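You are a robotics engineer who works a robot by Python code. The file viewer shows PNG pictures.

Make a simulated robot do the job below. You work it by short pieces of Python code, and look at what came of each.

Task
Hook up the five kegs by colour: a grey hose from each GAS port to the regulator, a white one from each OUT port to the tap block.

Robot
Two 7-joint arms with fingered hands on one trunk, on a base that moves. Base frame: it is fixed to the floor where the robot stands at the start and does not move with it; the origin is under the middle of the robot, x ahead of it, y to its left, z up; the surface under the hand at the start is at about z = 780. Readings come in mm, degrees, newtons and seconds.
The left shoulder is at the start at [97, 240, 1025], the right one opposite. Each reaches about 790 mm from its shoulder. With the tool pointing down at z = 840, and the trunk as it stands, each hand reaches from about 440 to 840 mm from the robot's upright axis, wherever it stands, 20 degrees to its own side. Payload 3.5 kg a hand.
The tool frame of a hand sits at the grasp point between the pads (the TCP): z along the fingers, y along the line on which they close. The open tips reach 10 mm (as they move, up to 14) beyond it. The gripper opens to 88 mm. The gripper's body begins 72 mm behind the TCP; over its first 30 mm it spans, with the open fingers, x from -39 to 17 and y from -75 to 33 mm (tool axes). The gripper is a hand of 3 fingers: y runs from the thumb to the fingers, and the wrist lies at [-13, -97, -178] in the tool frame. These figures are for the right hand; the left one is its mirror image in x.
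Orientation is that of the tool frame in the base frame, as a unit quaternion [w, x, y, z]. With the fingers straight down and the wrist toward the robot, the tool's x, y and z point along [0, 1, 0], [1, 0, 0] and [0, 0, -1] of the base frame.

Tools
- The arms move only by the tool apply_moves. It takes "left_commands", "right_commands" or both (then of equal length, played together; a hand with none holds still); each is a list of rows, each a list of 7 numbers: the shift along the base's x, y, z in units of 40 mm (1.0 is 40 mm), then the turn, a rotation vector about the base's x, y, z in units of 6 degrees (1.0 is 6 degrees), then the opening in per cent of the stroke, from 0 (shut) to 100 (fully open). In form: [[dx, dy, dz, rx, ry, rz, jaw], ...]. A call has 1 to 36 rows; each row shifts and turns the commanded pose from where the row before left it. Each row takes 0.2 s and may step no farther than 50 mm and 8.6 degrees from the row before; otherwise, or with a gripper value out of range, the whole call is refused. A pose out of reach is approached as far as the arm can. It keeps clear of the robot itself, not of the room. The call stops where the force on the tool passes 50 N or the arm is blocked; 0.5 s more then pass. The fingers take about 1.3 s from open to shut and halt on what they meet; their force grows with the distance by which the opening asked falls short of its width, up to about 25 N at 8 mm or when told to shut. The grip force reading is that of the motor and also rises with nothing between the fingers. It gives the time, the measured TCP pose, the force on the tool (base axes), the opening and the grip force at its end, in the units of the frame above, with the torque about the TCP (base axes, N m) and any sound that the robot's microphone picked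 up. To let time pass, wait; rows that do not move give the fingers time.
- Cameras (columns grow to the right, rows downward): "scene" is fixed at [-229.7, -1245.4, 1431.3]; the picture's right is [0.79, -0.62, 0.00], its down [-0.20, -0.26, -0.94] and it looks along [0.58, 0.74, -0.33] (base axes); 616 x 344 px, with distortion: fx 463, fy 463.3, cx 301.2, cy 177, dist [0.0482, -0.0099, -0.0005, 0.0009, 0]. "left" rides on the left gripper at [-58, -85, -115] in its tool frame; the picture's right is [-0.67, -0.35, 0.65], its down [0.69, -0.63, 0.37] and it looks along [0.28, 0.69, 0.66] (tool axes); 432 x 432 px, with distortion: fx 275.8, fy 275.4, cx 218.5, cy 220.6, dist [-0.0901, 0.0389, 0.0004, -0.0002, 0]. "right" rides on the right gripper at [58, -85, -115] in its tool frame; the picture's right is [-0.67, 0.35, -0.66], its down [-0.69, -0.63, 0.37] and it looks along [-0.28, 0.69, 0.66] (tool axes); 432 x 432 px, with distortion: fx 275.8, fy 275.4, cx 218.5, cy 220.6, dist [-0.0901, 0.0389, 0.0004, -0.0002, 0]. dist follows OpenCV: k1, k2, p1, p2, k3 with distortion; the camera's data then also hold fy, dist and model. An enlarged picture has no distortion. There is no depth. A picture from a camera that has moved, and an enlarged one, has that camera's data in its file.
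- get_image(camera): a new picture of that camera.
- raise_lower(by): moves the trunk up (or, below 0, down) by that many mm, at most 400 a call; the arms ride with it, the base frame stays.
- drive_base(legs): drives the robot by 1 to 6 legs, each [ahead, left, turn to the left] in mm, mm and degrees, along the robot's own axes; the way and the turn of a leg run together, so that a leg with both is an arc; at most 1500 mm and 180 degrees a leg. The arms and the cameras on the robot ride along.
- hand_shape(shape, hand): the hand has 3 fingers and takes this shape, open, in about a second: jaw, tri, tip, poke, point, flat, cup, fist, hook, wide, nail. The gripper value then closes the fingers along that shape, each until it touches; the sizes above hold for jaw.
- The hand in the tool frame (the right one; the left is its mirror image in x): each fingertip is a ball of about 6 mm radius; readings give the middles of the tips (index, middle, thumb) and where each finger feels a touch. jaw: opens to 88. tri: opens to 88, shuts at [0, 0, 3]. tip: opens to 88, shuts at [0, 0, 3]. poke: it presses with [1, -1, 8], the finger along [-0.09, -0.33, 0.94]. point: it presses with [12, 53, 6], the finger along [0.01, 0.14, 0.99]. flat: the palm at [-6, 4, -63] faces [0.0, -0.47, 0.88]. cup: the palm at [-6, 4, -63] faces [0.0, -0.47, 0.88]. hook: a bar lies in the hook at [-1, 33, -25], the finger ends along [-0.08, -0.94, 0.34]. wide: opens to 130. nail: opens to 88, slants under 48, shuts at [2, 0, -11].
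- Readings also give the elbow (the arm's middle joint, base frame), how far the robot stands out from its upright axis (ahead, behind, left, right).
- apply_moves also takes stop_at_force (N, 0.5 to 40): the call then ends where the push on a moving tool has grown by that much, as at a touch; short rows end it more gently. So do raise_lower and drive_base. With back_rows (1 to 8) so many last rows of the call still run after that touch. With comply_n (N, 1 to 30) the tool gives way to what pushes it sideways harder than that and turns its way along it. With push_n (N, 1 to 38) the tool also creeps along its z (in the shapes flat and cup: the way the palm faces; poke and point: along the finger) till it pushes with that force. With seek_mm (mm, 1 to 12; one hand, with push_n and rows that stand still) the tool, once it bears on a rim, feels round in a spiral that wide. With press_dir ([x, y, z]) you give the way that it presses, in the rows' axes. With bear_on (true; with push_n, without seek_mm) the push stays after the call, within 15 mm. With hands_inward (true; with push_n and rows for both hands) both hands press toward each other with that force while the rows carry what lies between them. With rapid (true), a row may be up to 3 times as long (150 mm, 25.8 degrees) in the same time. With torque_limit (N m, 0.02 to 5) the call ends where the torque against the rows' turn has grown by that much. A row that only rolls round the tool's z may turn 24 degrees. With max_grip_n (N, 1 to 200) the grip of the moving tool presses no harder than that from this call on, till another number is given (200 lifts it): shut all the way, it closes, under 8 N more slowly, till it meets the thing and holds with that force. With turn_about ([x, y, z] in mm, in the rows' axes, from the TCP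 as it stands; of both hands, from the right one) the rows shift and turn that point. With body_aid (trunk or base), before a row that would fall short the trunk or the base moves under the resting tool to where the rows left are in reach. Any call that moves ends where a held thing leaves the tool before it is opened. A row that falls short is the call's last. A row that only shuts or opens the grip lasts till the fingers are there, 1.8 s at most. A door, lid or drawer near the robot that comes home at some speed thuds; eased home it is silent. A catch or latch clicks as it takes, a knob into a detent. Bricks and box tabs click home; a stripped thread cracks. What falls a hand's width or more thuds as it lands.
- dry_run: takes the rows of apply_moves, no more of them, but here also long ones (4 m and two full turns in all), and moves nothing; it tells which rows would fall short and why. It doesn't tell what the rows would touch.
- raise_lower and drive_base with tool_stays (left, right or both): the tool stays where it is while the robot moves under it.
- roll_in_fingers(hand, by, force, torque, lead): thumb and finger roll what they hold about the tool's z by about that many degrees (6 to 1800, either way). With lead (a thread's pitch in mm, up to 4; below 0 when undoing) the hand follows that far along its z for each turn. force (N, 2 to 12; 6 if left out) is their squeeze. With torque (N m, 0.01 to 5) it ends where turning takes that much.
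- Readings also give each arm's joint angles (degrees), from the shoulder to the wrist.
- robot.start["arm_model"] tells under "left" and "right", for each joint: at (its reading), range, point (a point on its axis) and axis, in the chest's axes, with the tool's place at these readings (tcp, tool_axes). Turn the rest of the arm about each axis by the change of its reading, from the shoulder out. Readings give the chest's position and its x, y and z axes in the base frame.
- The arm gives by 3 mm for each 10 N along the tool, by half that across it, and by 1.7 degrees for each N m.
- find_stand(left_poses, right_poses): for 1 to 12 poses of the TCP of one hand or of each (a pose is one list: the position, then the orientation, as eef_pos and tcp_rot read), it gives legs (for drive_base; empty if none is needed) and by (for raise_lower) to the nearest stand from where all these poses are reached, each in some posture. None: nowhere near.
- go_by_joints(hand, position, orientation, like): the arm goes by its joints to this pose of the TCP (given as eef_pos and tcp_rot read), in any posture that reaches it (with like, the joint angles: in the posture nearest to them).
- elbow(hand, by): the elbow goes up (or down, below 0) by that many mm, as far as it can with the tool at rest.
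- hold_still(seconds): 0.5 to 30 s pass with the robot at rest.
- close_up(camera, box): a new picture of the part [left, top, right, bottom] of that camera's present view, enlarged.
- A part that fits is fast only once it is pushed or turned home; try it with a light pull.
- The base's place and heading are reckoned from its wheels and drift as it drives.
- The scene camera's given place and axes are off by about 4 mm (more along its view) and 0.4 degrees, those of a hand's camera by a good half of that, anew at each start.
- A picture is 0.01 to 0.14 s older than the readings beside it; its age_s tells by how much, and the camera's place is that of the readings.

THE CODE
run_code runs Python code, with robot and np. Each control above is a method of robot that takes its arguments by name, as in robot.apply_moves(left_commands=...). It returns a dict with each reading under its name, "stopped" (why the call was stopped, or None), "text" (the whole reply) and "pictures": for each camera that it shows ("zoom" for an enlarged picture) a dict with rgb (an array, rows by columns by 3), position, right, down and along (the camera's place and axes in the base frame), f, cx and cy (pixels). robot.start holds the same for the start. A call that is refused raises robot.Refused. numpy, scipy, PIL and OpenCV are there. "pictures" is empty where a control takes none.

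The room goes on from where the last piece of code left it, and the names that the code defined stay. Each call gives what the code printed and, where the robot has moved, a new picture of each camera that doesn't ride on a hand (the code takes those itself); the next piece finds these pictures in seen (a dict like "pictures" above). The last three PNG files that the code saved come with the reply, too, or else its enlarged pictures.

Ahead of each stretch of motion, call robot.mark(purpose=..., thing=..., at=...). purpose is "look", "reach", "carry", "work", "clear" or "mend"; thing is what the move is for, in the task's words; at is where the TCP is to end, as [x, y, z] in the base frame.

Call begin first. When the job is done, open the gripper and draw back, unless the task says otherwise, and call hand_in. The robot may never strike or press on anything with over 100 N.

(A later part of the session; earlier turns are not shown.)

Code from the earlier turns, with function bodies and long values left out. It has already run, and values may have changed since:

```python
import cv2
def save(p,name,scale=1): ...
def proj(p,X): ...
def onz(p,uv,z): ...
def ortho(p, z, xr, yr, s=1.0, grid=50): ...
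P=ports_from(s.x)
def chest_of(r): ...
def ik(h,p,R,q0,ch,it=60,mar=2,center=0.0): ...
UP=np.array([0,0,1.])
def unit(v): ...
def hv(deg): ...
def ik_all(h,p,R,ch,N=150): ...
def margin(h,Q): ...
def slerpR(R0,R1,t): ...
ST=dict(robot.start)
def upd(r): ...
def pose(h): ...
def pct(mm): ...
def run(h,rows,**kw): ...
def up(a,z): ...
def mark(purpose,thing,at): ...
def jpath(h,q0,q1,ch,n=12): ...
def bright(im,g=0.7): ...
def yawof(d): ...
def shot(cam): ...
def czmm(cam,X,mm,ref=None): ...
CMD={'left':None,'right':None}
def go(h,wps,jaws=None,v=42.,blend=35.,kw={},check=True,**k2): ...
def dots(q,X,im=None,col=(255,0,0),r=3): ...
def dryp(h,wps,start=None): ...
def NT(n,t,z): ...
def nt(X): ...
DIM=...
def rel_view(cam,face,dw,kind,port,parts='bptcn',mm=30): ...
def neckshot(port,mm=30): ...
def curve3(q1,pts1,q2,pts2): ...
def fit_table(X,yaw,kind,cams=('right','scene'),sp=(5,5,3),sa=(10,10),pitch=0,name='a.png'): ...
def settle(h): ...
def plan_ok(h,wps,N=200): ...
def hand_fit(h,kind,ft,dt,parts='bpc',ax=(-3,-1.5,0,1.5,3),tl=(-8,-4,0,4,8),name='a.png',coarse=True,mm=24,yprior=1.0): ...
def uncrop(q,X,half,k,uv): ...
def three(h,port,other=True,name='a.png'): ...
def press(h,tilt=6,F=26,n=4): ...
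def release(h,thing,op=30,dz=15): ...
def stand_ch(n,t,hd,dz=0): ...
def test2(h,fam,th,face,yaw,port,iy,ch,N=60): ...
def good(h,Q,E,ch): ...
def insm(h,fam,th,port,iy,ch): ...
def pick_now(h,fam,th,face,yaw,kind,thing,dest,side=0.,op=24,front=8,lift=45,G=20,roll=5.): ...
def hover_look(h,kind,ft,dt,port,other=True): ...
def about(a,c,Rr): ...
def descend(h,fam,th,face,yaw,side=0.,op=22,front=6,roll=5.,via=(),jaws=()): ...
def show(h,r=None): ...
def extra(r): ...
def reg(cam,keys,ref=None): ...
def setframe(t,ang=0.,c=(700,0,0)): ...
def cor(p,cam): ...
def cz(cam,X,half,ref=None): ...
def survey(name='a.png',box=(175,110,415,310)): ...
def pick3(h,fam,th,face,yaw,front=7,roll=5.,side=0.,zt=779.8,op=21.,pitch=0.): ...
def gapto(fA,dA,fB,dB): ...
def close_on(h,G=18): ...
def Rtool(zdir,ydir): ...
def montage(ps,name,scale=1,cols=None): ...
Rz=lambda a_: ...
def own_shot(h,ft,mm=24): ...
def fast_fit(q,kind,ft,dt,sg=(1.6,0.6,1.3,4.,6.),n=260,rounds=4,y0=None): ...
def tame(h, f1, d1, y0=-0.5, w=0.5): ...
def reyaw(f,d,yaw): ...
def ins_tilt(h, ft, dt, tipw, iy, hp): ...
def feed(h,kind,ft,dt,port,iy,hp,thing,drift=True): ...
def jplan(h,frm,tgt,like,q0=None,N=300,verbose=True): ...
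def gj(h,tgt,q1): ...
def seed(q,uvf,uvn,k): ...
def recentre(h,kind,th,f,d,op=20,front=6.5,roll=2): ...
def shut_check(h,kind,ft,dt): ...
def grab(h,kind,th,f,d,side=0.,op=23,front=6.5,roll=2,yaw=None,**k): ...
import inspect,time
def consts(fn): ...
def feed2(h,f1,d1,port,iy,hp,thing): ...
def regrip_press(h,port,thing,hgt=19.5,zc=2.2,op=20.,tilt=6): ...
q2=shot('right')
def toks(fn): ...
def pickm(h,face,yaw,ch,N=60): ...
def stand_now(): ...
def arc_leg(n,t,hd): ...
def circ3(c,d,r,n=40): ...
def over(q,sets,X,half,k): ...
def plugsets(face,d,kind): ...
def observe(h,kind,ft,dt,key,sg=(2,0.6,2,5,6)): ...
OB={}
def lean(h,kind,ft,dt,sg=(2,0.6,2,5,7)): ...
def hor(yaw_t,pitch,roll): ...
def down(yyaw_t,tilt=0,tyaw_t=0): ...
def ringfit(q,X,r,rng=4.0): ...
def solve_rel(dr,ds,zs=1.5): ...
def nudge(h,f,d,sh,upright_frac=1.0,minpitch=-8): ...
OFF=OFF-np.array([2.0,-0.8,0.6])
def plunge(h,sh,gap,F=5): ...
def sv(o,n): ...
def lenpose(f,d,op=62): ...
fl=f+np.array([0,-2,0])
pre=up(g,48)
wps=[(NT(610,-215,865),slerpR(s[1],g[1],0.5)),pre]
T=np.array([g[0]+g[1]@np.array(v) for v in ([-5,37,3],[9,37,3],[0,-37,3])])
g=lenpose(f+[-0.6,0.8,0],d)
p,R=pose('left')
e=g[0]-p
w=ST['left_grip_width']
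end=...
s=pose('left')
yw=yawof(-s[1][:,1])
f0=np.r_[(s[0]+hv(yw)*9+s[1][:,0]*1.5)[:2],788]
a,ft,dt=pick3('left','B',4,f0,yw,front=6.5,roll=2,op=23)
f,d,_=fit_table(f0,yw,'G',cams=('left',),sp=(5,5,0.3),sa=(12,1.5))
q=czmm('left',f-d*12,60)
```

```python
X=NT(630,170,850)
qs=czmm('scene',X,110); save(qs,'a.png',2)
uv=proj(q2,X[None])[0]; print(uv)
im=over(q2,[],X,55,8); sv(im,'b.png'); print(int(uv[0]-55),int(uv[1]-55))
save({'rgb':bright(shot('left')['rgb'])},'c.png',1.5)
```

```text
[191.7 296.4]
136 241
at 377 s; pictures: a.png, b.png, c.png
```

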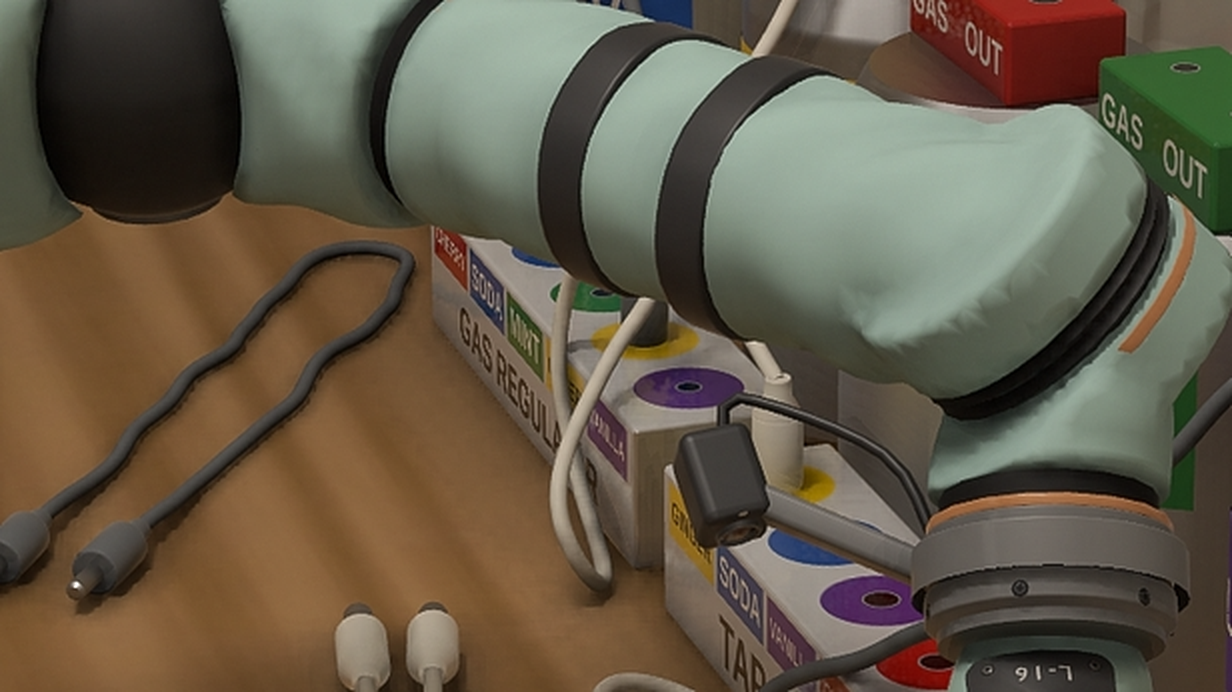

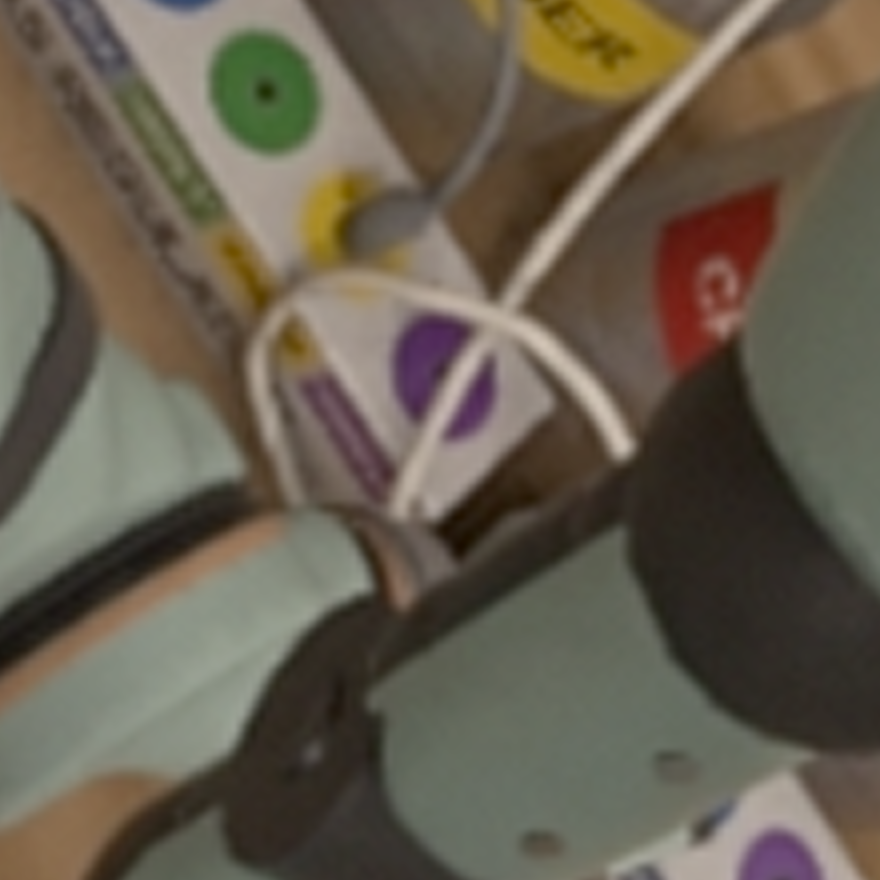

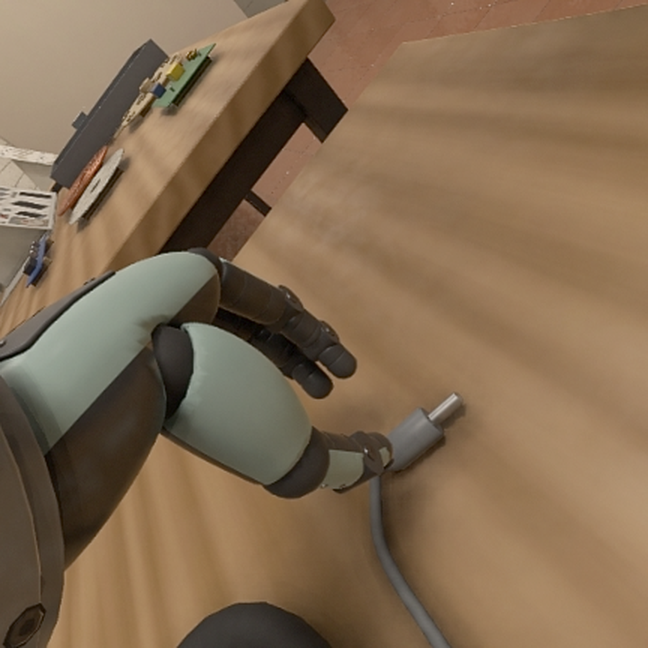

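```python
f=f-d*0.8
a,ft,dt=pick3('left','B',4,f,yawof(d),front=6.5,roll=2,op=23)
portR=P['Rvanilla']+OFF
b,tau=ins_tilt('left',ft,dt,portR+[0,0,10],-15,7)
W=(NT(560,215,885),b[1])
w2=[a,up(a,60),(NT(545,-80,900),slerpR(a[1],b[1],0.15)),(NT(545,110,905),slerpR(a[1],b[1],0.6)),W]
print(dryp('left',w2+[b,up(b,-26)]))
res=grab('left','G',4,f,d,side=0,op=23,front=6.5,roll=2)
print(res)
```

```text
v 42 19 every row is in reach
left fingertips at the last pose, as now bent (base frame): [[669.0, -60.0, 837.0], [671.0, -62.0, 851.0], [679.0, -22.0, 842.0]]
True
t 377.8  l p [439.6, -463.0, 791.9] F [-0.3, 0.3, 0.0] w 23.4 gf 0.1 q [105, 49, -79, 85, 144, -68, -31] ez 1000
   err [ 0.1 -0.6 -0.5] ang 0.29 rows 2
t 378.5  l p [439.0, -462.7, 790.9] F [0.5, -0.3, 4.2] w 22.5 gf 0.1 q [105, 49, -79, 84, 143, -68, -31] ez 997
   | left_touch: [-, -, [-0.8, -20.0, 10.3]]
   above nominal -0.0 xy [-0.5 -0.3]
t 379.6  l p [438.9, -462.9, 790.7] F [-0.1, 0.8, 0.7] w 12.5 gf 5.6 q [105, 49, -79, 85, 143, -68, -31] ez 996
   | left_touch: [[-4.7, 6.8, 3.4], [8.1, 7.3, 3.0], [-1.3, -8.8, 4.4]]
inhand [-10.6  -0.    5. ] yaw 2.4 pitch 5.2 z0 4.0 y0 -0.5 sc 0.224 [0.72]
grip ok
(array([-10.7,  -0. ,   4.9]), array([-1. ,  0. ,  0.1]), True)
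at 380 s; pictures: scene, a.png
```

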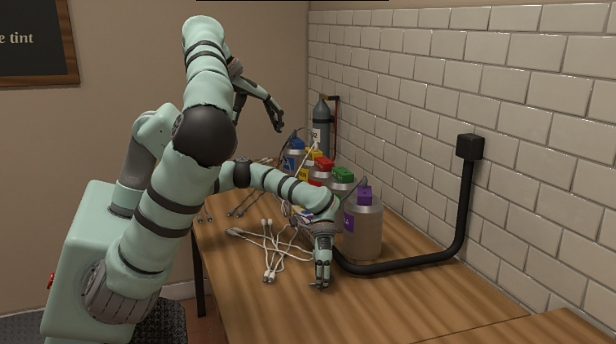

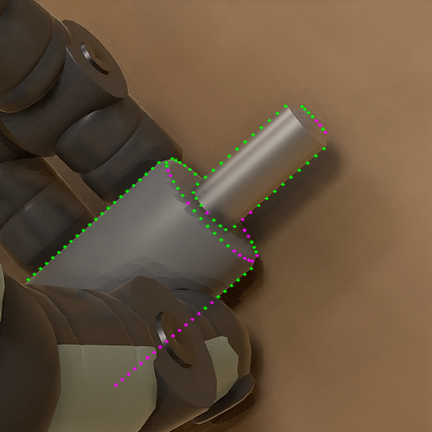

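```python
FT,DT,_=res; IY=-22
b,tau=ins_tilt('left',FT,DT,portR+[0,0,10],IY,9); s=pose('left')
W=(NT(568,215,876),b[1])
wps=[up(s,45),(NT(548,-90,865),slerpR(s[1],b[1],0.15)),(NT(548,100,880),slerpR(s[1],b[1],0.6)),W]
mark('carry','grey hose plug to the regulator vanilla port',b[0])
r=go('left',wps,kw=dict(max_grip_n=14))
f2,d1,dw=lean('left','G',FT,DT,sg=(2,0.6,1.5,4,6))
qs=czmm('scene',NT(620,150,850),130); save(qs,'a.png',2); ql=shot('left'); montage([bright(ql['rgb']),OB['im']],'b.png',scale=2)
```

```text
t 384.4 stopped in row 18 (left hand): the arm was blocked (forearm on something outside); the commanded pose is now the measured one l p [598.9, 9.8, 874.1] F [-0.8, -0.2, 0.4] w 10.9 gf 13.8 q [27, 45, 54, 93, 132, -106, -98] ez 770
   | left_touch: [[-5.0, 7.8, 2.6], [8.7, 6.7, 3.0], [-0.2, -8.2, 1.9]]
   | the left forearm leant on something, up to 14 N
   | stops so far: 1
   err [ -8.  -12.8  -1.9] ang 4.68 rows 18
inhand [-9.  -0.4  3.1] yaw 2.4 pitch 5.3 z0 2.3 y0 -0.7 sc 0.210 [0.71]
dir [-0.133, 0.06, -0.989]
at 384 s; pictures: scene, a.png, b.png
```

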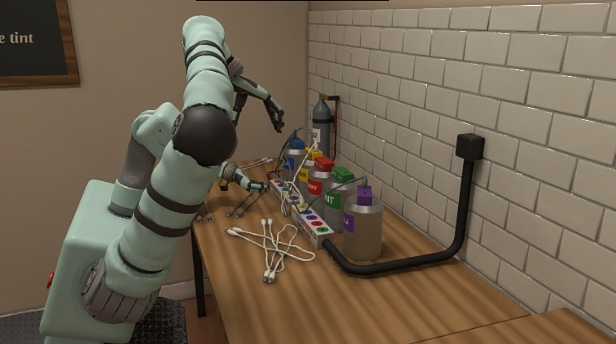

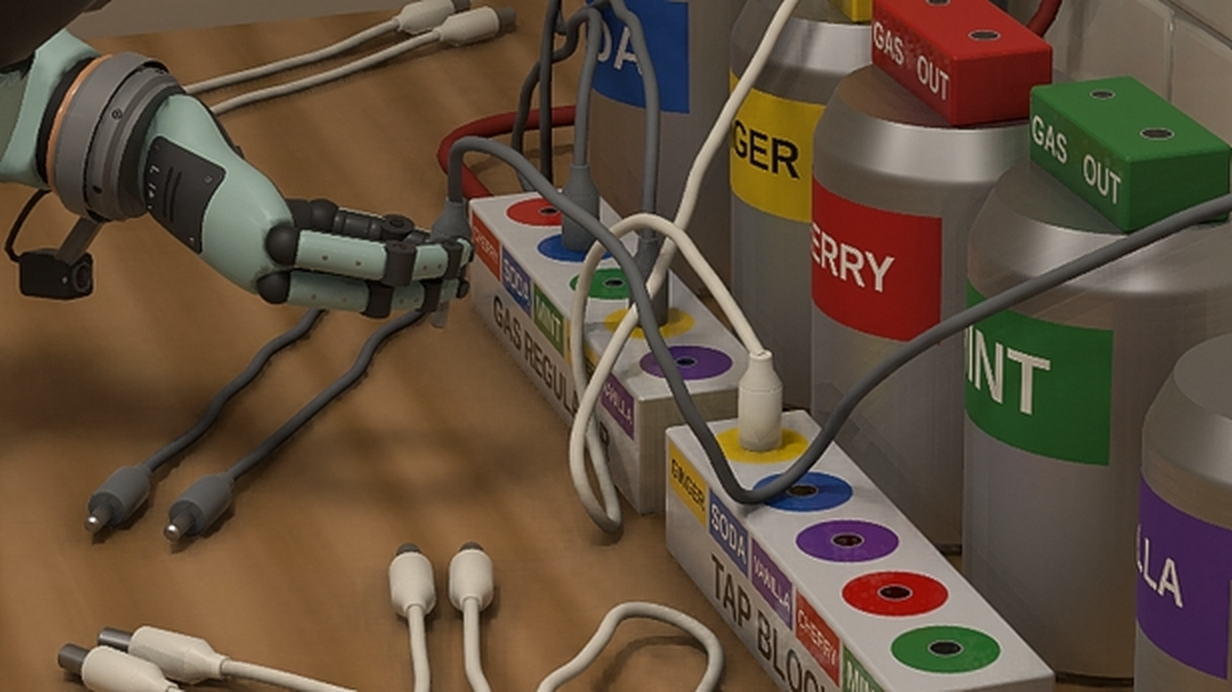

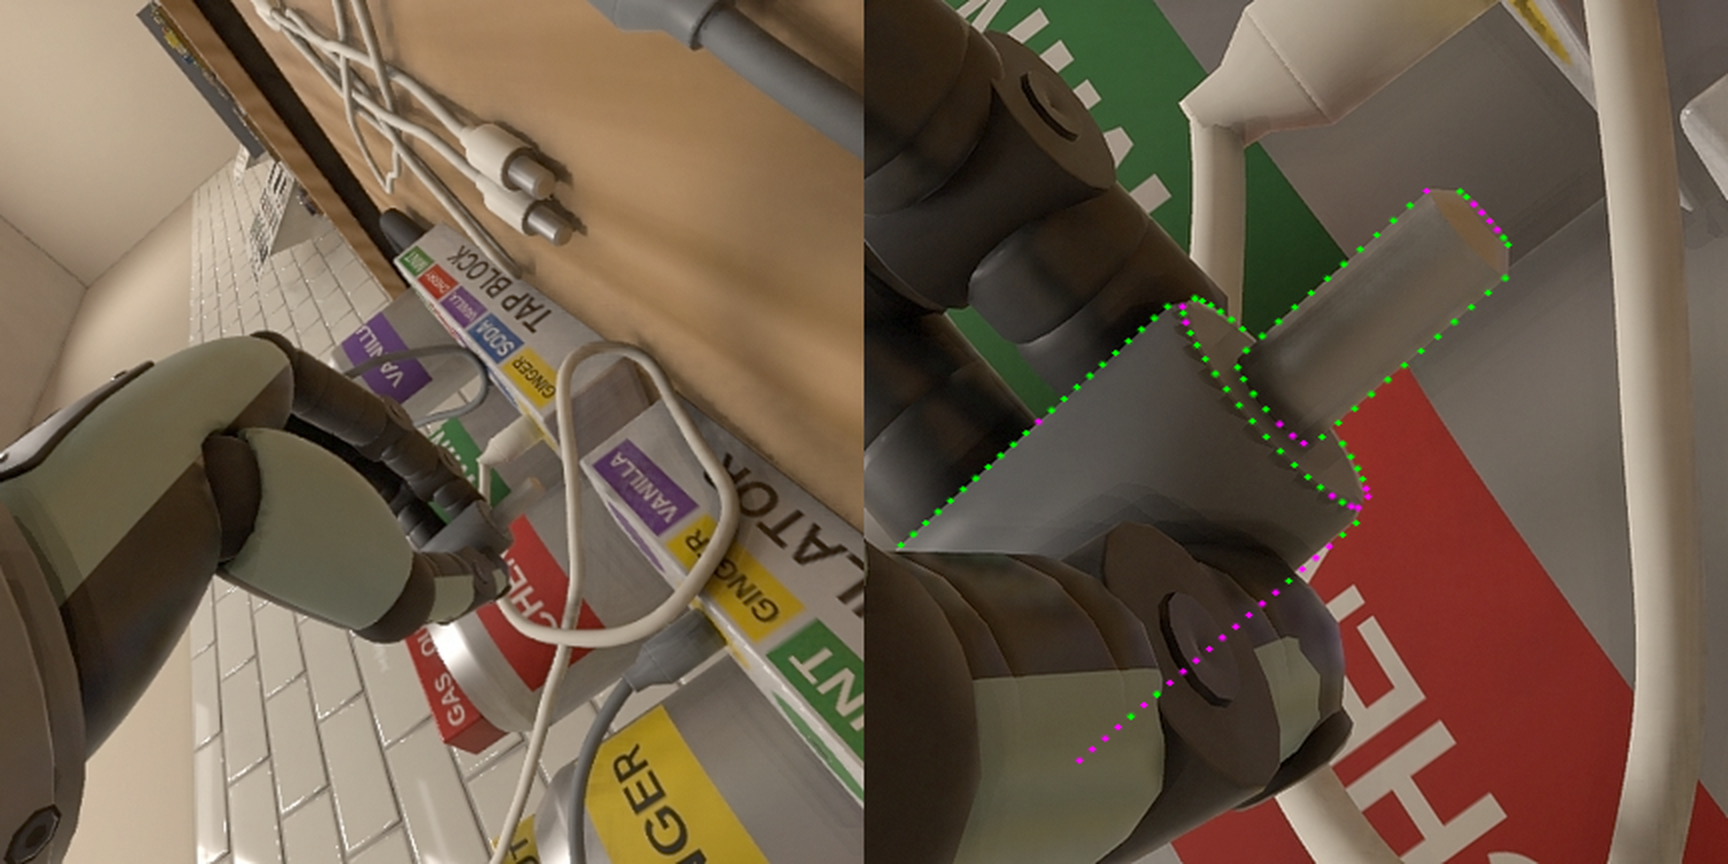

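```python
print(ST['left_elbow'],nt(np.array(ST['left_elbow'])))
ch=chest_of(ST); s=pose('left')
Q,E=ik_all('left',*s,ch,400); i=np.argsort(Q[:,0]); 
last=None
for k in i:
    if Q[k,5]<0 and (last is None or abs(Q[k]-last).max()>8): print(Q[k].round(),nt(E[k]).round(),round(float(margin('left',Q[k][None])[0]))); last=Q[k]
print([ (j['range']) for j in robot.start['arm_model']['left']['joints']] if 'joints' in robot.start['arm_model']['left'] else robot.start['arm_model']['left'].keys())
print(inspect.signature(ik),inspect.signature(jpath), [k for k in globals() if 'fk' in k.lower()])
```

```text
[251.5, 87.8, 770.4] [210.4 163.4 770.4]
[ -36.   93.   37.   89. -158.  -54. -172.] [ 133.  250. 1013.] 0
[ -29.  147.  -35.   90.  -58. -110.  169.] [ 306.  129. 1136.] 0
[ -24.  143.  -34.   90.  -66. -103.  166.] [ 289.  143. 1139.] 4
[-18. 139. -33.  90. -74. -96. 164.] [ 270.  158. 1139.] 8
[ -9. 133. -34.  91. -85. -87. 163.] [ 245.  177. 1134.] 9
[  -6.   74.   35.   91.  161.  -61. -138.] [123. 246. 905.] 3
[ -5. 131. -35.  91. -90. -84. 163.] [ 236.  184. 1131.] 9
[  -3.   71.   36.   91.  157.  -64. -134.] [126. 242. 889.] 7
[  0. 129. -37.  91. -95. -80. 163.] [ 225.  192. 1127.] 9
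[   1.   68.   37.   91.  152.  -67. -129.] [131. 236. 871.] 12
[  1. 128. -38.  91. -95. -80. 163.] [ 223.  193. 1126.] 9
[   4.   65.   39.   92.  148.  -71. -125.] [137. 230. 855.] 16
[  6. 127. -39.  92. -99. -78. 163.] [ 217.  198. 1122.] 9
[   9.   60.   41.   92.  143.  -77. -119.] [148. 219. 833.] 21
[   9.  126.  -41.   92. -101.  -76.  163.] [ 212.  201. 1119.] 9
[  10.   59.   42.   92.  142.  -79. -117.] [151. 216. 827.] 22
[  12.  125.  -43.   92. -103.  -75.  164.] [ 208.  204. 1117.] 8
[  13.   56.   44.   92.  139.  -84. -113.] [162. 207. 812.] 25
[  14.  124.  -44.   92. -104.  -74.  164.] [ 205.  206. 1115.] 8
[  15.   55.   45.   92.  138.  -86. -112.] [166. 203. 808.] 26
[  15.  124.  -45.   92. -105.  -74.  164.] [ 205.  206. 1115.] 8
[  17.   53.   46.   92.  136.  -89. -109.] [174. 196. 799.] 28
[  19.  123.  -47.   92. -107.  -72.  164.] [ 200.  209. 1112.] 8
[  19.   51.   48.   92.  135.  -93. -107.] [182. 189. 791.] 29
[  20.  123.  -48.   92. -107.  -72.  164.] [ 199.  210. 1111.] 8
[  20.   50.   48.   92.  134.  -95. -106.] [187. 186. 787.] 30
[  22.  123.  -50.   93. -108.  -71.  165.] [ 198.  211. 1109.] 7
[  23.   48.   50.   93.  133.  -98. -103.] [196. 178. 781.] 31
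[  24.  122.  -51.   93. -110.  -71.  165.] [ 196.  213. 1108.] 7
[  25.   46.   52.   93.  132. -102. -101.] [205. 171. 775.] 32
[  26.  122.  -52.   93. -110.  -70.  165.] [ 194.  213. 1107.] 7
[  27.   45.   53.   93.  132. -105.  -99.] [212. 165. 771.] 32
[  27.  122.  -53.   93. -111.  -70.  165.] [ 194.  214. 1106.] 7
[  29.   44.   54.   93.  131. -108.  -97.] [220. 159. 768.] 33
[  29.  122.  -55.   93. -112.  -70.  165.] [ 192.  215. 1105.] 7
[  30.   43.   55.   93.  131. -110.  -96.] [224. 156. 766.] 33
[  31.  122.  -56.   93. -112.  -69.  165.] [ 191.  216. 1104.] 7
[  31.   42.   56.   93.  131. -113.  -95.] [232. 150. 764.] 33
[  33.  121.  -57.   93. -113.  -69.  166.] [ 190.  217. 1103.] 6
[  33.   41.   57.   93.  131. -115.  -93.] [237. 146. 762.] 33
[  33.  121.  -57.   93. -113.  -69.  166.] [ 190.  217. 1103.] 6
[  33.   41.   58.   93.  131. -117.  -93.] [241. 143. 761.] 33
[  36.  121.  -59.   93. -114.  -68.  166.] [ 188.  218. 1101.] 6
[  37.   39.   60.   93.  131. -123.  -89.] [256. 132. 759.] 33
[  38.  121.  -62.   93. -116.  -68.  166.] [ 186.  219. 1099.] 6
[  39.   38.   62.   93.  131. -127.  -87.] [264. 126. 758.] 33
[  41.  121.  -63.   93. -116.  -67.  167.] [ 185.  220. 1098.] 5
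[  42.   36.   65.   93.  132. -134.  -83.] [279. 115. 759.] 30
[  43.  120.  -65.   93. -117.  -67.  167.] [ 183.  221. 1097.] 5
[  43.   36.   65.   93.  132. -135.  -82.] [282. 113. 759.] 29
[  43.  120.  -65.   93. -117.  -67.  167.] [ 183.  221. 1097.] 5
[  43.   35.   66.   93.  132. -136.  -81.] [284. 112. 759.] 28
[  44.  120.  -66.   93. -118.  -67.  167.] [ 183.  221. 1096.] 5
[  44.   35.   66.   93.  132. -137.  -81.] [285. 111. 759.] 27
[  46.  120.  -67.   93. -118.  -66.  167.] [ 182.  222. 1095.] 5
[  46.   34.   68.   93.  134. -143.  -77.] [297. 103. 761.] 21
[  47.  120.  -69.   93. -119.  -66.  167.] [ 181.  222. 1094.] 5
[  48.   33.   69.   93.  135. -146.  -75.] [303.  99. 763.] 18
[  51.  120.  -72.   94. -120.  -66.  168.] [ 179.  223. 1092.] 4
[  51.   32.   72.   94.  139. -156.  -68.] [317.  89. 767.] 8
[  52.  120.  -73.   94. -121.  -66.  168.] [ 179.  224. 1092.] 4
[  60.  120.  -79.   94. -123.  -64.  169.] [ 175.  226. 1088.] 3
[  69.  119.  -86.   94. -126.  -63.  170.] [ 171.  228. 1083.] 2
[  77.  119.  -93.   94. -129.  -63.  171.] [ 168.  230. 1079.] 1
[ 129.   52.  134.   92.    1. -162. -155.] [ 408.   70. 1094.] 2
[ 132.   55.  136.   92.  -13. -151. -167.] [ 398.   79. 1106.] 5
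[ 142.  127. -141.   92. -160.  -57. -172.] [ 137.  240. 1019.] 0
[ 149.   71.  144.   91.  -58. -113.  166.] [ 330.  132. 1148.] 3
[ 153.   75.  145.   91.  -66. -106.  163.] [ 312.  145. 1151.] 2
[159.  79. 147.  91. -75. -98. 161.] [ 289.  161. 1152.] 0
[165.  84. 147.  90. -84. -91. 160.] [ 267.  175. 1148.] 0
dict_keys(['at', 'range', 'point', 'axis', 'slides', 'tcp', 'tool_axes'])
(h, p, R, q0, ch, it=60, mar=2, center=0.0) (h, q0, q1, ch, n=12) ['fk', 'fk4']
at 384 s; pictures: none, as the robot has not moved
```

```python
print(robot.start['arm_model']['left']['range'])
def wrist_of(h,a): return a[0]+a[1]@np.array([13 if h=='left' else -13,-97,-178.])
def clear_fore(E,Wr):
    ts=np.linspace(0,1,30)[:,None]; Pn=np.array([nt(x) for x in E*(1-ts)+Wr*ts])
    dz=Pn[:,2]-779.8; dn=np.maximum(295-Pn[:,0],0); return float(np.min(np.hypot(np.maximum(dz,0),dn)))
print('now',clear_fore(np.array(ST['left_elbow']),wrist_of('left',s)))
for iy in (-22,-8):
  bb,_=ins_tilt('left',f2,d1,portR+[0,0,-17],iy,12)
  Q,E=ik_all('left',*bb,ch,500); last=[]; print('iy',iy)
  for k in np.argsort(Q[:,0]):
    m=float(margin('left',Q[k][None])[0])
    if m>6 and all(abs(Q[k]-l).max()>16 for l in last) and Q[k,3]>0: print(Q[k].round(),nt(E[k]).round(),round(m),round(clear_fore(E[k],wrist_of('left',bb)))); last.append(Q[k])
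```

```text
[[-66.0, 170.0], [-23.0, 147.0], [-147.0, 147.0], [2.0, 144.0], [-164.0, 164.0], [-164.0, 164.0], [-172.0, 172.0]]
now 47.53359710762323
iy -22
[-59. 125.  33.  72.  38.  67. -53.] [ 268.  200. 1057.] 7 113
[ -59.  125.   33.   72. -105.  -67.  164.] [ 268.  200. 1057.] 7 113
[-50. 131.  16.  73.  47.  74. -59.] [ 286.  184. 1071.] 16 113
[-50. 131.  16.  73. -92. -74. 163.] [ 286.  184. 1071.] 9 113
[-47. 140.  -0.  73. -74. -86. 164.] [ 315.  155. 1083.] 7 113
[-47. 140.  -0.  73.  56.  86. -66.] [ 315.  155. 1083.] 7 113
[ 19.  82.  -0.  79. -34.  51.  -3.] [205. 240. 919.] 65 113
[  20.   73.   10.   79.  157.  -56. -144.] [206. 230. 881.] 7 105
[ 20.  73.  10.  79. -53.  56.   6.] [206. 230. 881.] 65 105
[ 21.  88. -10.  79. -17.  49. -13.] [210. 242. 949.] 59 113
[ 23.  66.  17.  79. -69.  63.  12.] [212. 216. 849.] 65 81
[  24.   63.   20.   79.  141.  -66. -131.] [216. 210. 837.] 23 72
[ 27.  95. -24.  79.  -1.  50. -24.] [218. 241. 980.] 52 113
[ 27.  57.  26.  79. -87.  73.  14.] [226. 194. 815.] 65 54
[  32.   50.   33.   79.  127.  -83. -119.] [243. 170. 792.] 37 31
[  33.   49.   34.   80. -103.   84.   13.] [246. 167. 790.] 61 29
[ 38.  99. -41.  80.   9.  51. -31.] [ 226.  238. 1001.] 48 113
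[  39.   41.   44.   80. -121.   98.    9.] [273. 135. 772.] 43 4
[  40.   41.   45.   80.  119. -100. -111.] [277. 131. 770.] 45 3
[  46.   35.   52.   80. -137.  111.    2.] [301. 104. 766.] 27 0
[  49.   33.   56.   80.  113. -117. -104.] [314.  91. 766.] 47 0
[ 51. 101. -59.  80.  15.  53. -36.] [ 233.  234. 1015.] 46 113
[  53.   31.   60.   81. -153.  123.   -7.] [328.  78. 769.] 11 0
[  58.   28.   67.   81.  111. -133.  -98.] [349.  59. 777.] 31 0
[ 65. 102. -76.  81.  19.  55. -40.] [ 239.  231. 1024.] 45 113
[  67.   25.   77.   81.  110. -150.  -92.] [379.  33. 798.] 14 18
[ 80. 103. -92.  81.  21.  56. -42.] [ 244.  228. 1032.] 44 113
[  92.  102. -107.   81. -125.  -58.  166.] [ 248.  225. 1039.] 6 113
[  94.  102. -109.   81.   24.   58.  -45.] [ 249.  224. 1041.] 38 113
[ 108.  101. -126.   80.   27.   60.  -48.] [ 256.  220. 1049.] 21 113
[ 108.  101. -126.   80. -120.  -60.  164.] [ 256.  220. 1049.] 8 113
[ 114.   40.  134.   80.   22. -156. -146.] [ 443.   28. 1019.] 8 113
[ 114.   40.  134.   80.   69.  156. -100.] [ 443.   28. 1019.] 8 113
[ 118.   44.  140.   80.    5. -145. -160.] [ 436.   41. 1040.] 7 113
iy -8
[ -60.  117.   44.   87. -102.  -41.  142.] [ 234.  218. 1057.] 6 113
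[-60. 117.  44.  87.  56.  41. -59.] [ 234.  218. 1057.] 6 113
[-46. 119.  27.  88.  61.  44. -61.] [ 241.  212. 1066.] 20 113
[-46. 119.  27.  88. -97. -44. 141.] [ 241.  212. 1066.] 20 113
[-35. 127.   8.  88. -83. -54. 141.] [ 263.  193. 1088.] 20 113
[-35. 127.   8.  88.  68.  54. -67.] [ 263.  193. 1088.] 20 113
[-35. 140.  -7.  88.  77.  71. -73.] [ 305.  149. 1111.] 7 113
[-35. 140.  -7.  88. -64. -71. 147.] [ 305.  149. 1111.] 7 113
[ 9. 88.  0. 92. -8. 22. -4.] [187. 247. 952.] 52 113
[ 10.  93.  -5.  92.   9.  23. -19.] [192. 247. 972.] 52 113
[ 10.  84.   5.  92. -27.  23.  10.] [183. 246. 929.] 52 113
[  10.   81.    7.   92.  157.  -24. -151.] [182. 244. 918.] 7 113
[  11.   95.   -8.   92. -149.  -24.  166.] [196. 246. 984.] 6 113
[ 11.  77.  10.  92. -49.  27.  25.] [181. 240. 899.] 52 113
[ 12.  97. -12.  92.  25.  25. -32.] [199. 245. 993.] 50 113
[  12.   74.   12.   92.  139.  -30. -136.] [181. 237. 887.] 25 109
[ 14.  71.  15.  92. -66.  34.  33.] [182. 231. 869.] 52 98
[  16.  100.  -19.   92. -132.  -27.  154.] [ 204.  242. 1006.] 18 113
[  16.   64.   19.   92.  122.  -41. -122.] [186. 218. 840.] 42 79
[ 17.  62.  21.  92. -83.  43.  38.] [188. 213. 831.] 52 73
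[ 23. 103. -28.  93.  41.  29. -45.] [ 210.  239. 1018.] 44 113
[  23.   52.   29.   93. -101.   58.   37.] [206. 182. 789.] 51 42
[  23.   52.   29.   93.  110.  -58. -112.] [206. 182. 789.] 51 42
[  29.  104.  -36.   93. -121.  -31.  148.] [ 213.  238. 1024.] 24 113
[  31.   41.   38.   93. -118.   74.   31.] [235. 140. 756.] 46 10
[  31.   41.   38.   93.  103.  -74. -107.] [235. 140. 756.] 51 10
[ 37. 105. -45.  94.  46.  32. -50.] [ 216.  236. 1030.] 42 113
[  39.   32.   48.   94. -134.   90.   22.] [271.  95. 740.] 30 0
[  39.   32.   48.   94.   99.  -90. -104.] [271.  95. 740.] 50 0
[  44.  106.  -53.   94. -116.  -33.  145.] [ 218.  235. 1033.] 27 113
[  49.   24.   58.   94.   95. -106. -102.] [311.  51. 741.] 47 0
[  49.   24.   58.   94. -152.  106.   10.] [311.  51. 741.] 12 0
[ 52. 106. -61.  94.  48.  34. -53.] [ 220.  234. 1037.] 41 113
[  59.  107.  -69.   94. -114.  -34.  144.] [ 221.  233. 1039.] 28 113
[  60.   18.   70.   94.   92. -123. -101.] [353.  11. 761.] 41 0
[ 68. 107. -79.  95.  49.  35. -55.] [ 223.  232. 1042.] 40 113
[  72.   15.   84.   95.   89. -139. -101.] [394. -23. 799.] 25 19
[  74.  107.  -85.   95. -112.  -35.  143.] [ 224.  231. 1044.] 29 113
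[ 74.  15.  86.  95. 158. 142. -32.] [399. -27. 807.] 6 27
[ 81.  15.  94.  95. 142. 150. -46.] [418. -38. 835.] 14 56
[ 84. 107. -97.  95.  50.  36. -56.] [ 226.  230. 1046.] 40 113
[  87.   16.   99.   95.   83. -156. -103.] [430. -44. 860.] 8 80
[  91.  107. -104.   95. -111.  -36.  142.] [ 227.  229. 1048.] 30 113
[ 100.  106. -113.   94.   51.   37.  -58.] [ 229.  228. 1051.] 34 113
[105.  23. 119.  94.  99. 158. -83.] [455. -41. 954.] 6 113
[ 105.   23.  119.   94.   56. -158. -125.] [455. -41. 954.] 6 113
[ 107.  106. -121.   94. -109.  -38.  141.] [ 231.  227. 1053.] 26 113
[ 111.   27.  126.   94.   40. -151. -140.] [456. -31. 989.] 13 113
[ 115.  106. -130.   94.   52.   39.  -59.] [ 233.  225. 1057.] 17 113
[118.  32. 133.  94.  91. 141. -86.] [ 452.  -15. 1026.] 14 113
[ 118.   32.  133.   94.   21. -141. -156.] [ 452.  -15. 1026.] 14 113
[ 122.  105. -138.   93. -107.  -40.  140.] [ 235.  224. 1060.] 9 113
at 384 s; pictures: none, as the robot has not moved
```

```python
mark('mend','raise the elbow off the table edge',s[0])
r=robot.elbow(hand='left',by=100); upd(r); CMD['left']=None
print(ST['left_joint angles'],ST['left_elbow'],ST['left_eef_pos'],r['stopped'])
f2,d1,dw=lean('left','G',f2,d1,sg=(2,0.6,1.5,4,6))
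qs=czmm('scene',NT(620,150,850),130); save(qs,'a.png',2); ql=shot('left'); save({'rgb':bright(ql['rgb'])},'b.png',2)
```

```text
[0.5, 67.4, 37.8, 91.9, 151.2, -67.5, -128.3] [196.3, 180.8, 869.6] [599.2, 9.7, 873.8] None
inhand [-8.7 -0.1  3.3] yaw 2.3 pitch 5.1 z0 2.5 y0 -0.5 sc 0.207 [0.69]
dir [-0.133, 0.062, -0.989]
at 386 s; pictures: scene, a.png, b.png
```

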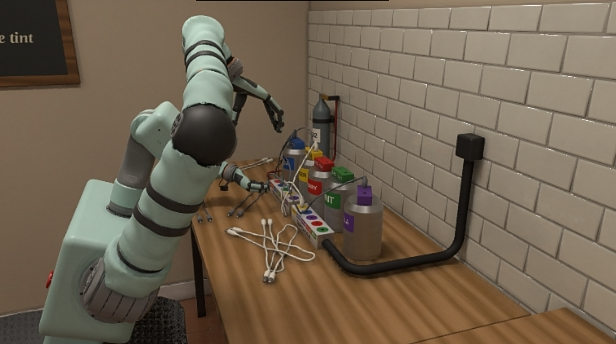

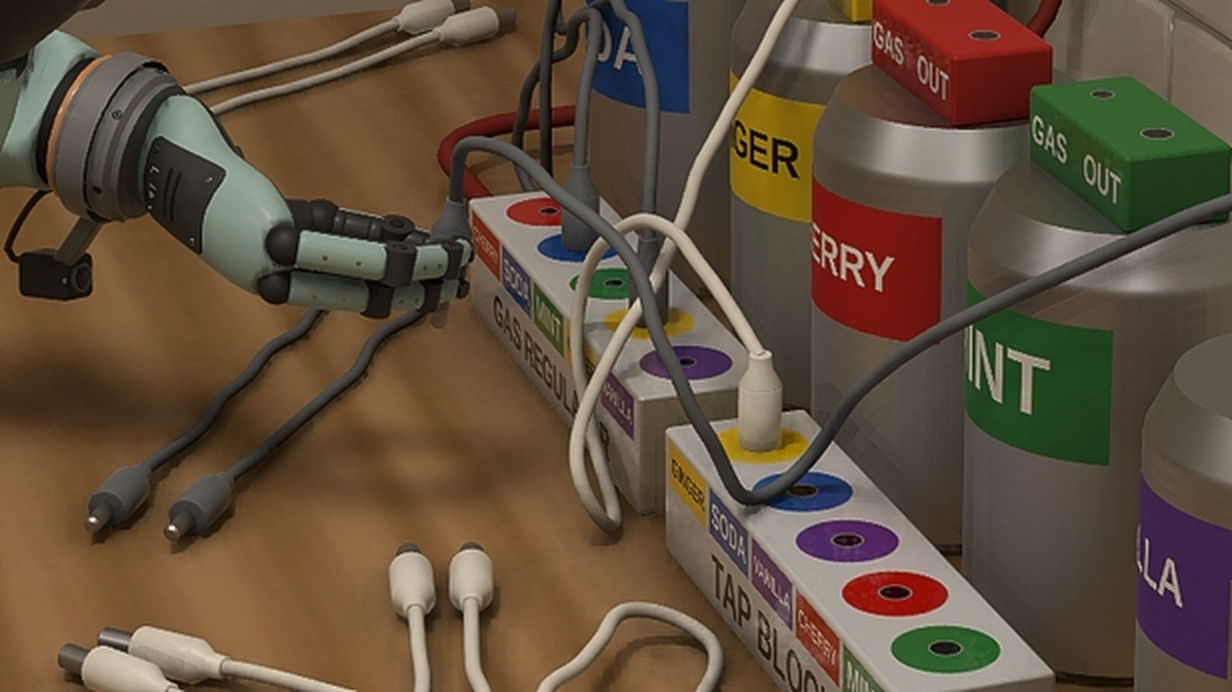

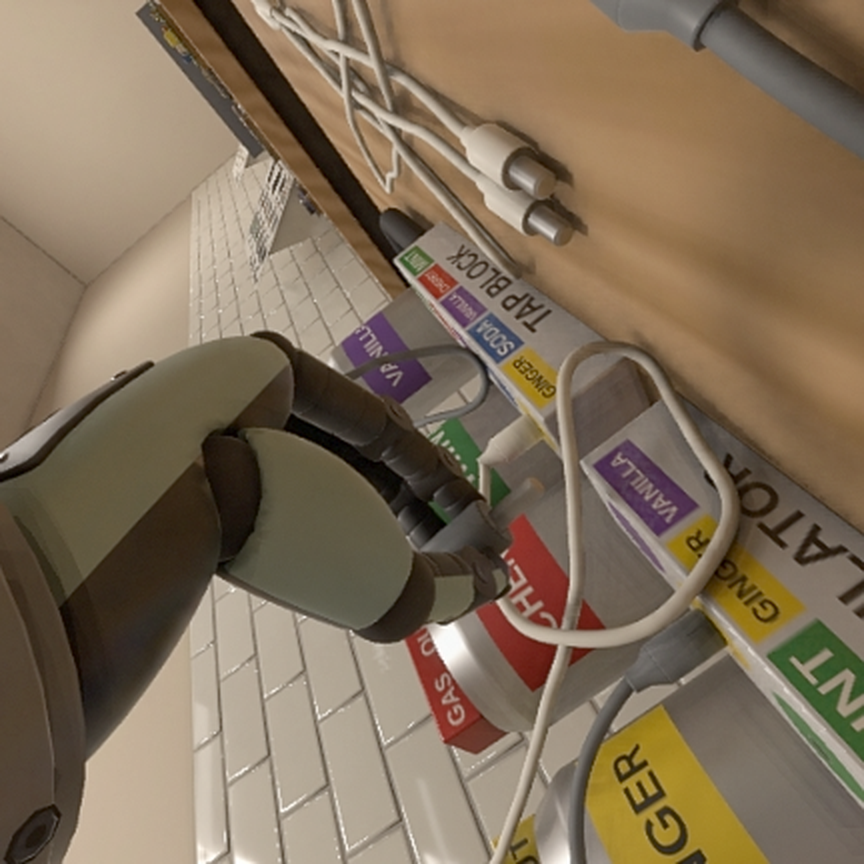

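```python
A_s=np.array([(790,5),(745,80),(705,160),(680,230),(650,290),(615,345),(588,400),(577,450),(585,500),(605,528)])/2
A_l=np.array([(497,860),(525,780),(550,690),(570,620),(577,570),(572,500),(567,430),(565,380),(578,355),(605,346)])/2
B_s=np.array([(615,520),(605,470),(590,420),(578,360),(578,310),(592,260),(615,228),(645,220),(675,235),(710,280),(755,348)])/2
B_l=np.array([(605,346),(645,360),(680,410),(720,470),(730,520),(705,570),(660,618),(610,638),(550,637),(515,620),(500,595),(486,500),(486,462)])/2
print('keg leg');
for c in curve3(qs,A_s,ql,A_l): print(c)
print('tap leg')
for c in curve3(qs,B_s,ql,B_l): print(c)
print(nt(pose('left')[0]))
```

```text
keg leg
[array([714., 230., 954.])]
[array([692., 221., 928.])]
[array([672., 210., 902.])]
[array([657., 198., 878.])]
[array([642., 187., 859.])]
[array([623., 174., 844.])]
[array([607., 158., 830.])]
[array([598., 143., 817.])]
[array([599., 136., 799.])]
[array([606., 129., 791.])]
tap leg
[array([608., 129., 792.]), array([609., 130., 791.]), array([609., 131., 791.])]
[array([620., 177., 791.])]
[array([622., 204., 801.])]
[array([622., 220., 821.])]
[array([624., 224., 840.]), array([604., 158., 866.])]
[array([628., 217., 863.]), array([616., 177., 878.])]
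[array([631., 197., 883.]), array([629., 190., 885.])]
[array([640., 187., 888.])]
[array([655., 197., 876.]), array([655., 196., 878.]), array([645., 167., 888.])]
[array([671., 203., 854.]), array([649., 138., 879.])]
[array([688., 196., 826.]), array([654., 101., 865.])]
[564.8 200.3 873.8]
at 386 s; pictures: none, as the robot has not moved
```

```python
tn=hv(-18.6); tt=hv(71.4)
def rect(q,O,e1,e2,r1,r2,s=10,grid=5):
    a=np.arange(r1[0],r1[1],1/s); b=np.arange(r2[1],r2[0],-1/s); A,B=np.meshgrid(a,b)
    X=O+A[...,None]*e1+B[...,None]*e2; uv=proj(q,X.reshape(-1,3)).reshape(*A.shape,2).astype(np.float32)
    im=cv2.remap(np.asarray(bright(q['rgb'])).astype(np.uint8),uv[...,0],uv[...,1],cv2.INTER_CUBIC).copy()
    for v in range(int(np.ceil(r1[0]/grid))*grid,int(r1[1]),grid):
        x=int((v-r1[0])*s); cv2.line(im,(x,0),(x,8 if v%10 else 16),(255,255,0),1)
        if v%10==0: cv2.putText(im,str(v),(x-10,28),0,0.4,(255,255,0))
    for v in range(int(np.ceil(r2[0]/grid))*grid,int(r2[1]),grid):
        y=int((r2[1]-v)*s); cv2.line(im,(0,y),(8 if v%10 else 16,y),(255,255,0),1)
        if v%10==0: cv2.putText(im,str(v),(18,y+4),0,0.4,(255,255,0))
    return im
X=P['Tmint']; qr=czmm('right',X+[0,0,-8],45)
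hr,sc=ringfit(qr,X,4.75); uv=proj(qr,X[None])[0]+hr; Xh=onz(qr,uv,X[2]); print(Xh-X,sc)
print(yawof(P['Tginger']-P['Tmint']),yawof(P['Rcherry']-P['Rvanilla']),[nt(P[k]).round(1) for k in ('Tmint','Tginger','Rvanilla','Rcherry')])
i1=rect(qr,Xh,-tt,tn,(-40,40),(-40,40),8); i2=rect(qr,Xh-tn*25,-tt,UP,(-40,40),(-60,20),8)
sv(np.concatenate([i1,i2],1),'a.png')
X=P['Rvanilla']+OFF; qz=czmm('left',X-tn*25+[0,0,-10],50)
sv(rect(qz,X-tn*25,-tt,UP,(-70,40),(-60,20),8),'b.png')
```

```text
[-1.2  0.8  0. ] 40.0
71.41360960813223 71.4035993658542 [array([653.5, -89.2, 830.8]), array([653.5,  94.5, 830.8]), array([653.5, 180.5, 830.8]), array([653.5, 364.4, 830.8])]
at 386 s; pictures: a.png, b.png
```

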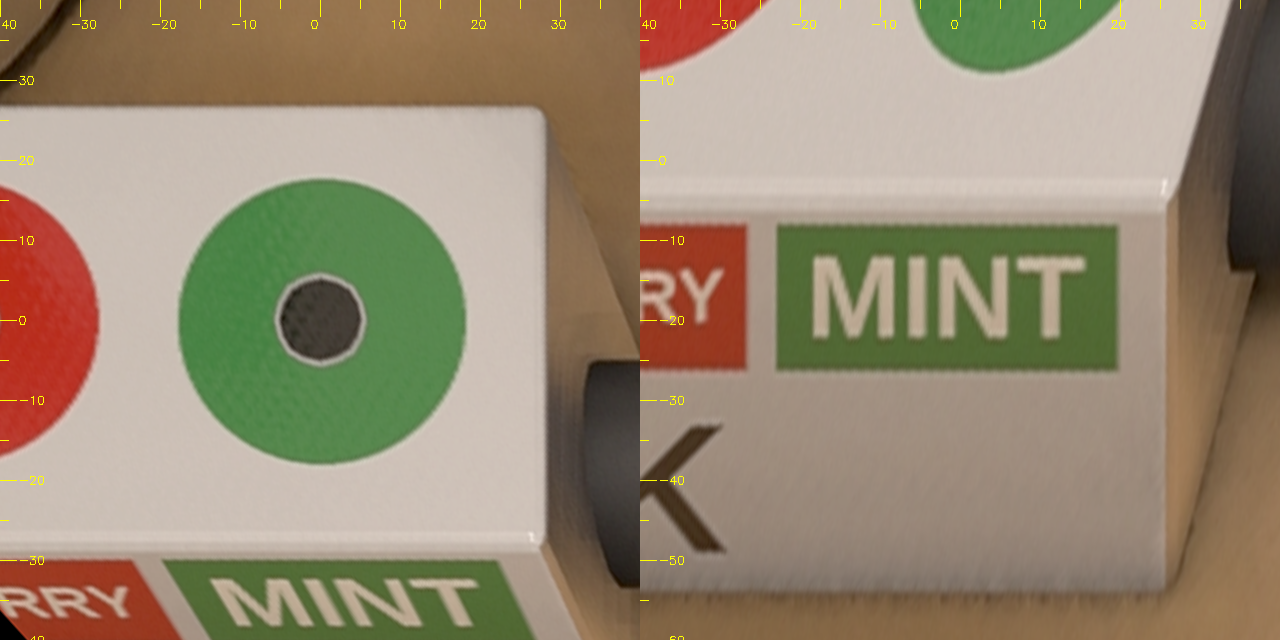

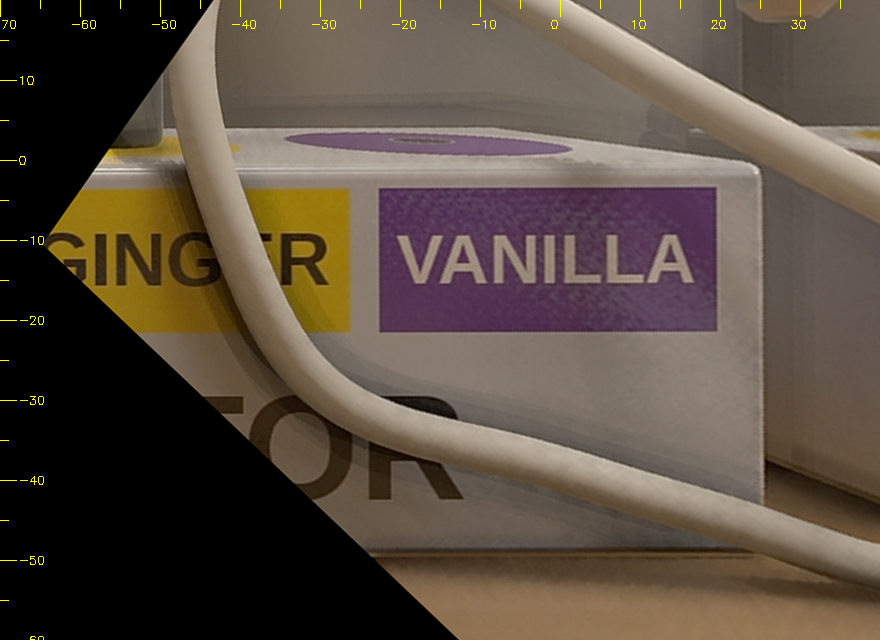

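```python
from scipy.ndimage import map_coordinates as mc
def label_pts(X,e=0.):
    O=X-tn*28.2; a=np.linspace(-19,19,14); z=np.linspace(-5.5,-19.5,8)
    return np.array([O+tt*u+UP*(-3.5+e) for u in a]+[O+tt*u+UP*(-21.5-e) for u in a]+[O+tt*(21.15+e)+UP*v for v in z]+[O-tt*(21.15+e)+UP*v for v in z])
def label_fit(h,X):
    q=czmm(h,X-tn*28+[0,0,-6],42); g=np.asarray(q['rgb']).astype(np.float32); sat=(g.max(-1)-g.min(-1))/(g.max(-1)+15); sat=cv2.GaussianBlur(sat,(0,0),0.8)
    b=cv2.GaussianBlur(g.min(-1),(0,0),0.8)
    best=None; u=unit(np.r_[np.cross(UP,X-np.array(q['position']))[:2],0])
    for du in np.arange(-7,7,0.2):
        for dz in np.arange(-3,3,0.2):
            Y=X+u*du+UP*dz; i=proj(q,label_pts(Y,-0.35)); o=proj(q,label_pts(Y,0.35))
            sc=np.clip(mc(b,[o[:,1],o[:,0]],order=1,mode='nearest')-mc(b,[i[:,1],i[:,0]],order=1,mode='nearest'),-5,30).mean()
            if best is None or sc>best[0]: best=(sc,du,dz)
    sc,du,dz=best; im=over(q,[(label_pts(X+u*du+UP*dz),(0,255,0))],X-tn*28+[0,0,-6],215,1)
    print('label: lateral %.1f dz %.1f sc %.1f'%(du,dz,sc),'dir',u.round(2).tolist()); return u,du,dz,im
u,du,dz,im=label_fit('left',P['Rvanilla']+OFF); sv(im,'a.png')
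OFF=OFF+u*du+UP*dz; print(OFF)
IY=-10; portR=P['Rvanilla']+OFF
b,tau=ins_tilt('left',f2,d1,portR+[0,0,9],IY,8); print(tau,nt(b[0]))
s=pose('left'); zt=b[0][2]
wps=[(NT(600,166,zt+14),slerpR(s[1],b[1],0.8)),(NT(646,168,zt+12),b[1]),b]
print(dryp('left',wps+[up(b,-25)]))
```

```text
label: lateral 3.0 dz 0.4 sc 28.4 dir [0.75, 0.66, 0.0]
[ 0.4 -1.2  0.3]
2.9021277555489062 [653.1 178.8 864.8]
v 42 4 every row is in reach
left fingertips at the last pose, as now bent (base frame): [[676.0, -50.0, 836.0], [678.0, -50.0, 851.0], [679.0, -29.0, 842.0]]
True
at 386 s; pictures: scene, a.png
```

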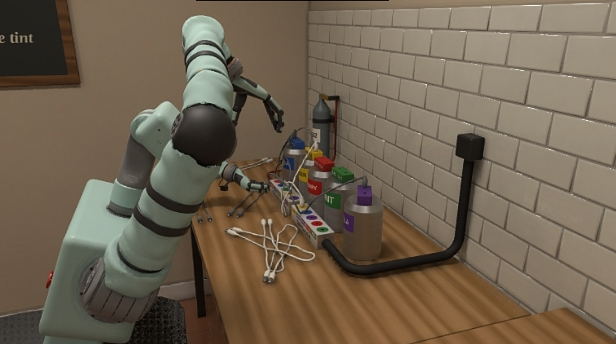

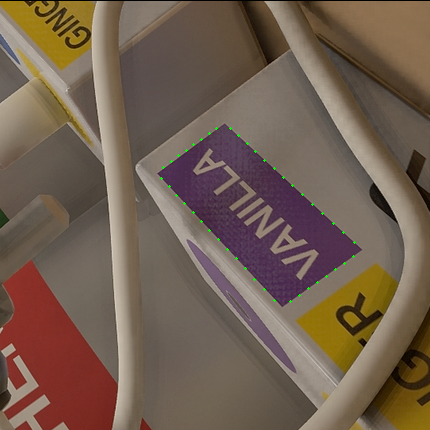

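```python
def obs_block(h,kind,ft,dt,key):
    f2,d1,dw=lean(h,kind,ft,dt,sg=(2,0.6,1.5,4,6)); p,R=pose(h); face=p+R@f2; X=P[key]
    u,du,dz,im=label_fit(h,X+OFF)
    tip=face+15.6*dw-X-OFF; print('tip-port model',tip.round(1),'pitch %.1f'%np.degrees(np.arcsin(-R[2,2])))
    qs=czmm('scene',X+[0,0,8],12); k=8; hf=45
    J=np.array([proj(qs,(X+e)[None])[0]-proj(qs,X[None])[0] for e in np.eye(3)]).T*k
    uv0=proj(qs,(X+[0,0,8])[None])[0]; x0,y0=int(uv0[0]-hf),int(uv0[1]-hf); g=lambda Y:((proj(qs,Y[None])[0]-[x0,y0])*k+(k-1)/2)
    hs,sc=ringfit(qs,X,DIM[kind]['r']); print('scene: tip px',g(face-OFF+dw*14.8).round(),'hole px',g(X).round(),'hole found',(g(X)+hs*k).round(),'sc %.0f'%sc)
    OB.update(u=u,du=du,dz=dz,tip=tip,Js=J,tpx=g(face-OFF+dw*14.8),hs=hs*k,f=f2,d=d1,qs=qs)
    sets=plugsets(face-OFF,dw,kind)+[(circ3(X,UP,DIM[kind]['r']+1.0),(255,0,0))]
    big=over(qs,sets,X+[0,0,8],hf,k); side=np.concatenate([cv2.resize(np.asarray(OB['im']).astype(np.uint8),(360,360)),cv2.resize(im,(360,360))],0)
    sv(np.concatenate([big,side],1),'a.png'); return f2,d1
def solve_block(tip_px,hole_shift=None):
    hs=OB['hs'] if hole_shift is None else np.asarray(hole_shift)
    A=np.r_[OB['Js']/12,[OB['u']*1.5],[[0,0,1.0]]]; y=np.r_[(np.asarray(tip_px)-OB['tpx']-hs)/12,-OB['du']*1.5,-OB['dz']]
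    x=np.linalg.lstsq(A,y,rcond=None)[0]; print('resid',x.round(1),'fit err',(A@x-y).round(1),'tip-hole',(OB['tip']+x).round(1)); return x,OB['tip']+x
mark('carry','grey hose plug to the regulator vanilla port',b[0])
r=go('left',wps,v=20,blend=12)
f2,d1=obs_block('left','G',f2,d1,'Rvanilla')
save(czmm('scene',NT(640,170,860),70),'b.png',1.5); save({'rgb':bright(shot('left')['rgb'])},'c.png',1.5)
```

```text
t 388.2  l p [674.0, -39.4, 867.1] F [-0.8, -0.1, 0.2] w 10.9 gf 14.4 q [16, 64, 23, 93, 126, -43, -126] ez 839
   | left_touch: [[-5.3, 7.2, 2.9], [9.1, 6.4, 2.9], [0.0, -8.1, 2.0]]
   | stops so far: 1
   err [-2.  -0.5  2.3] ang 0.41 rows 8
inhand [-11.6   1.9   5.1] yaw 2.5 pitch 5.7 z0 3.9 y0 1.4 sc 0.194 [0.72]
dir [-0.033, 0.001, -0.999]
label: lateral -1.4 dz -1.2 sc 25.3 dir [0.7, 0.71, 0.0]
tip-port model [-1.8 -1.6  7.9] pitch 7.6
scene: tip px [364. 369.] hole px [371. 467.] hole found [371. 467.] sc 3
at 388 s; pictures: scene, a.png, b.png, c.png
```

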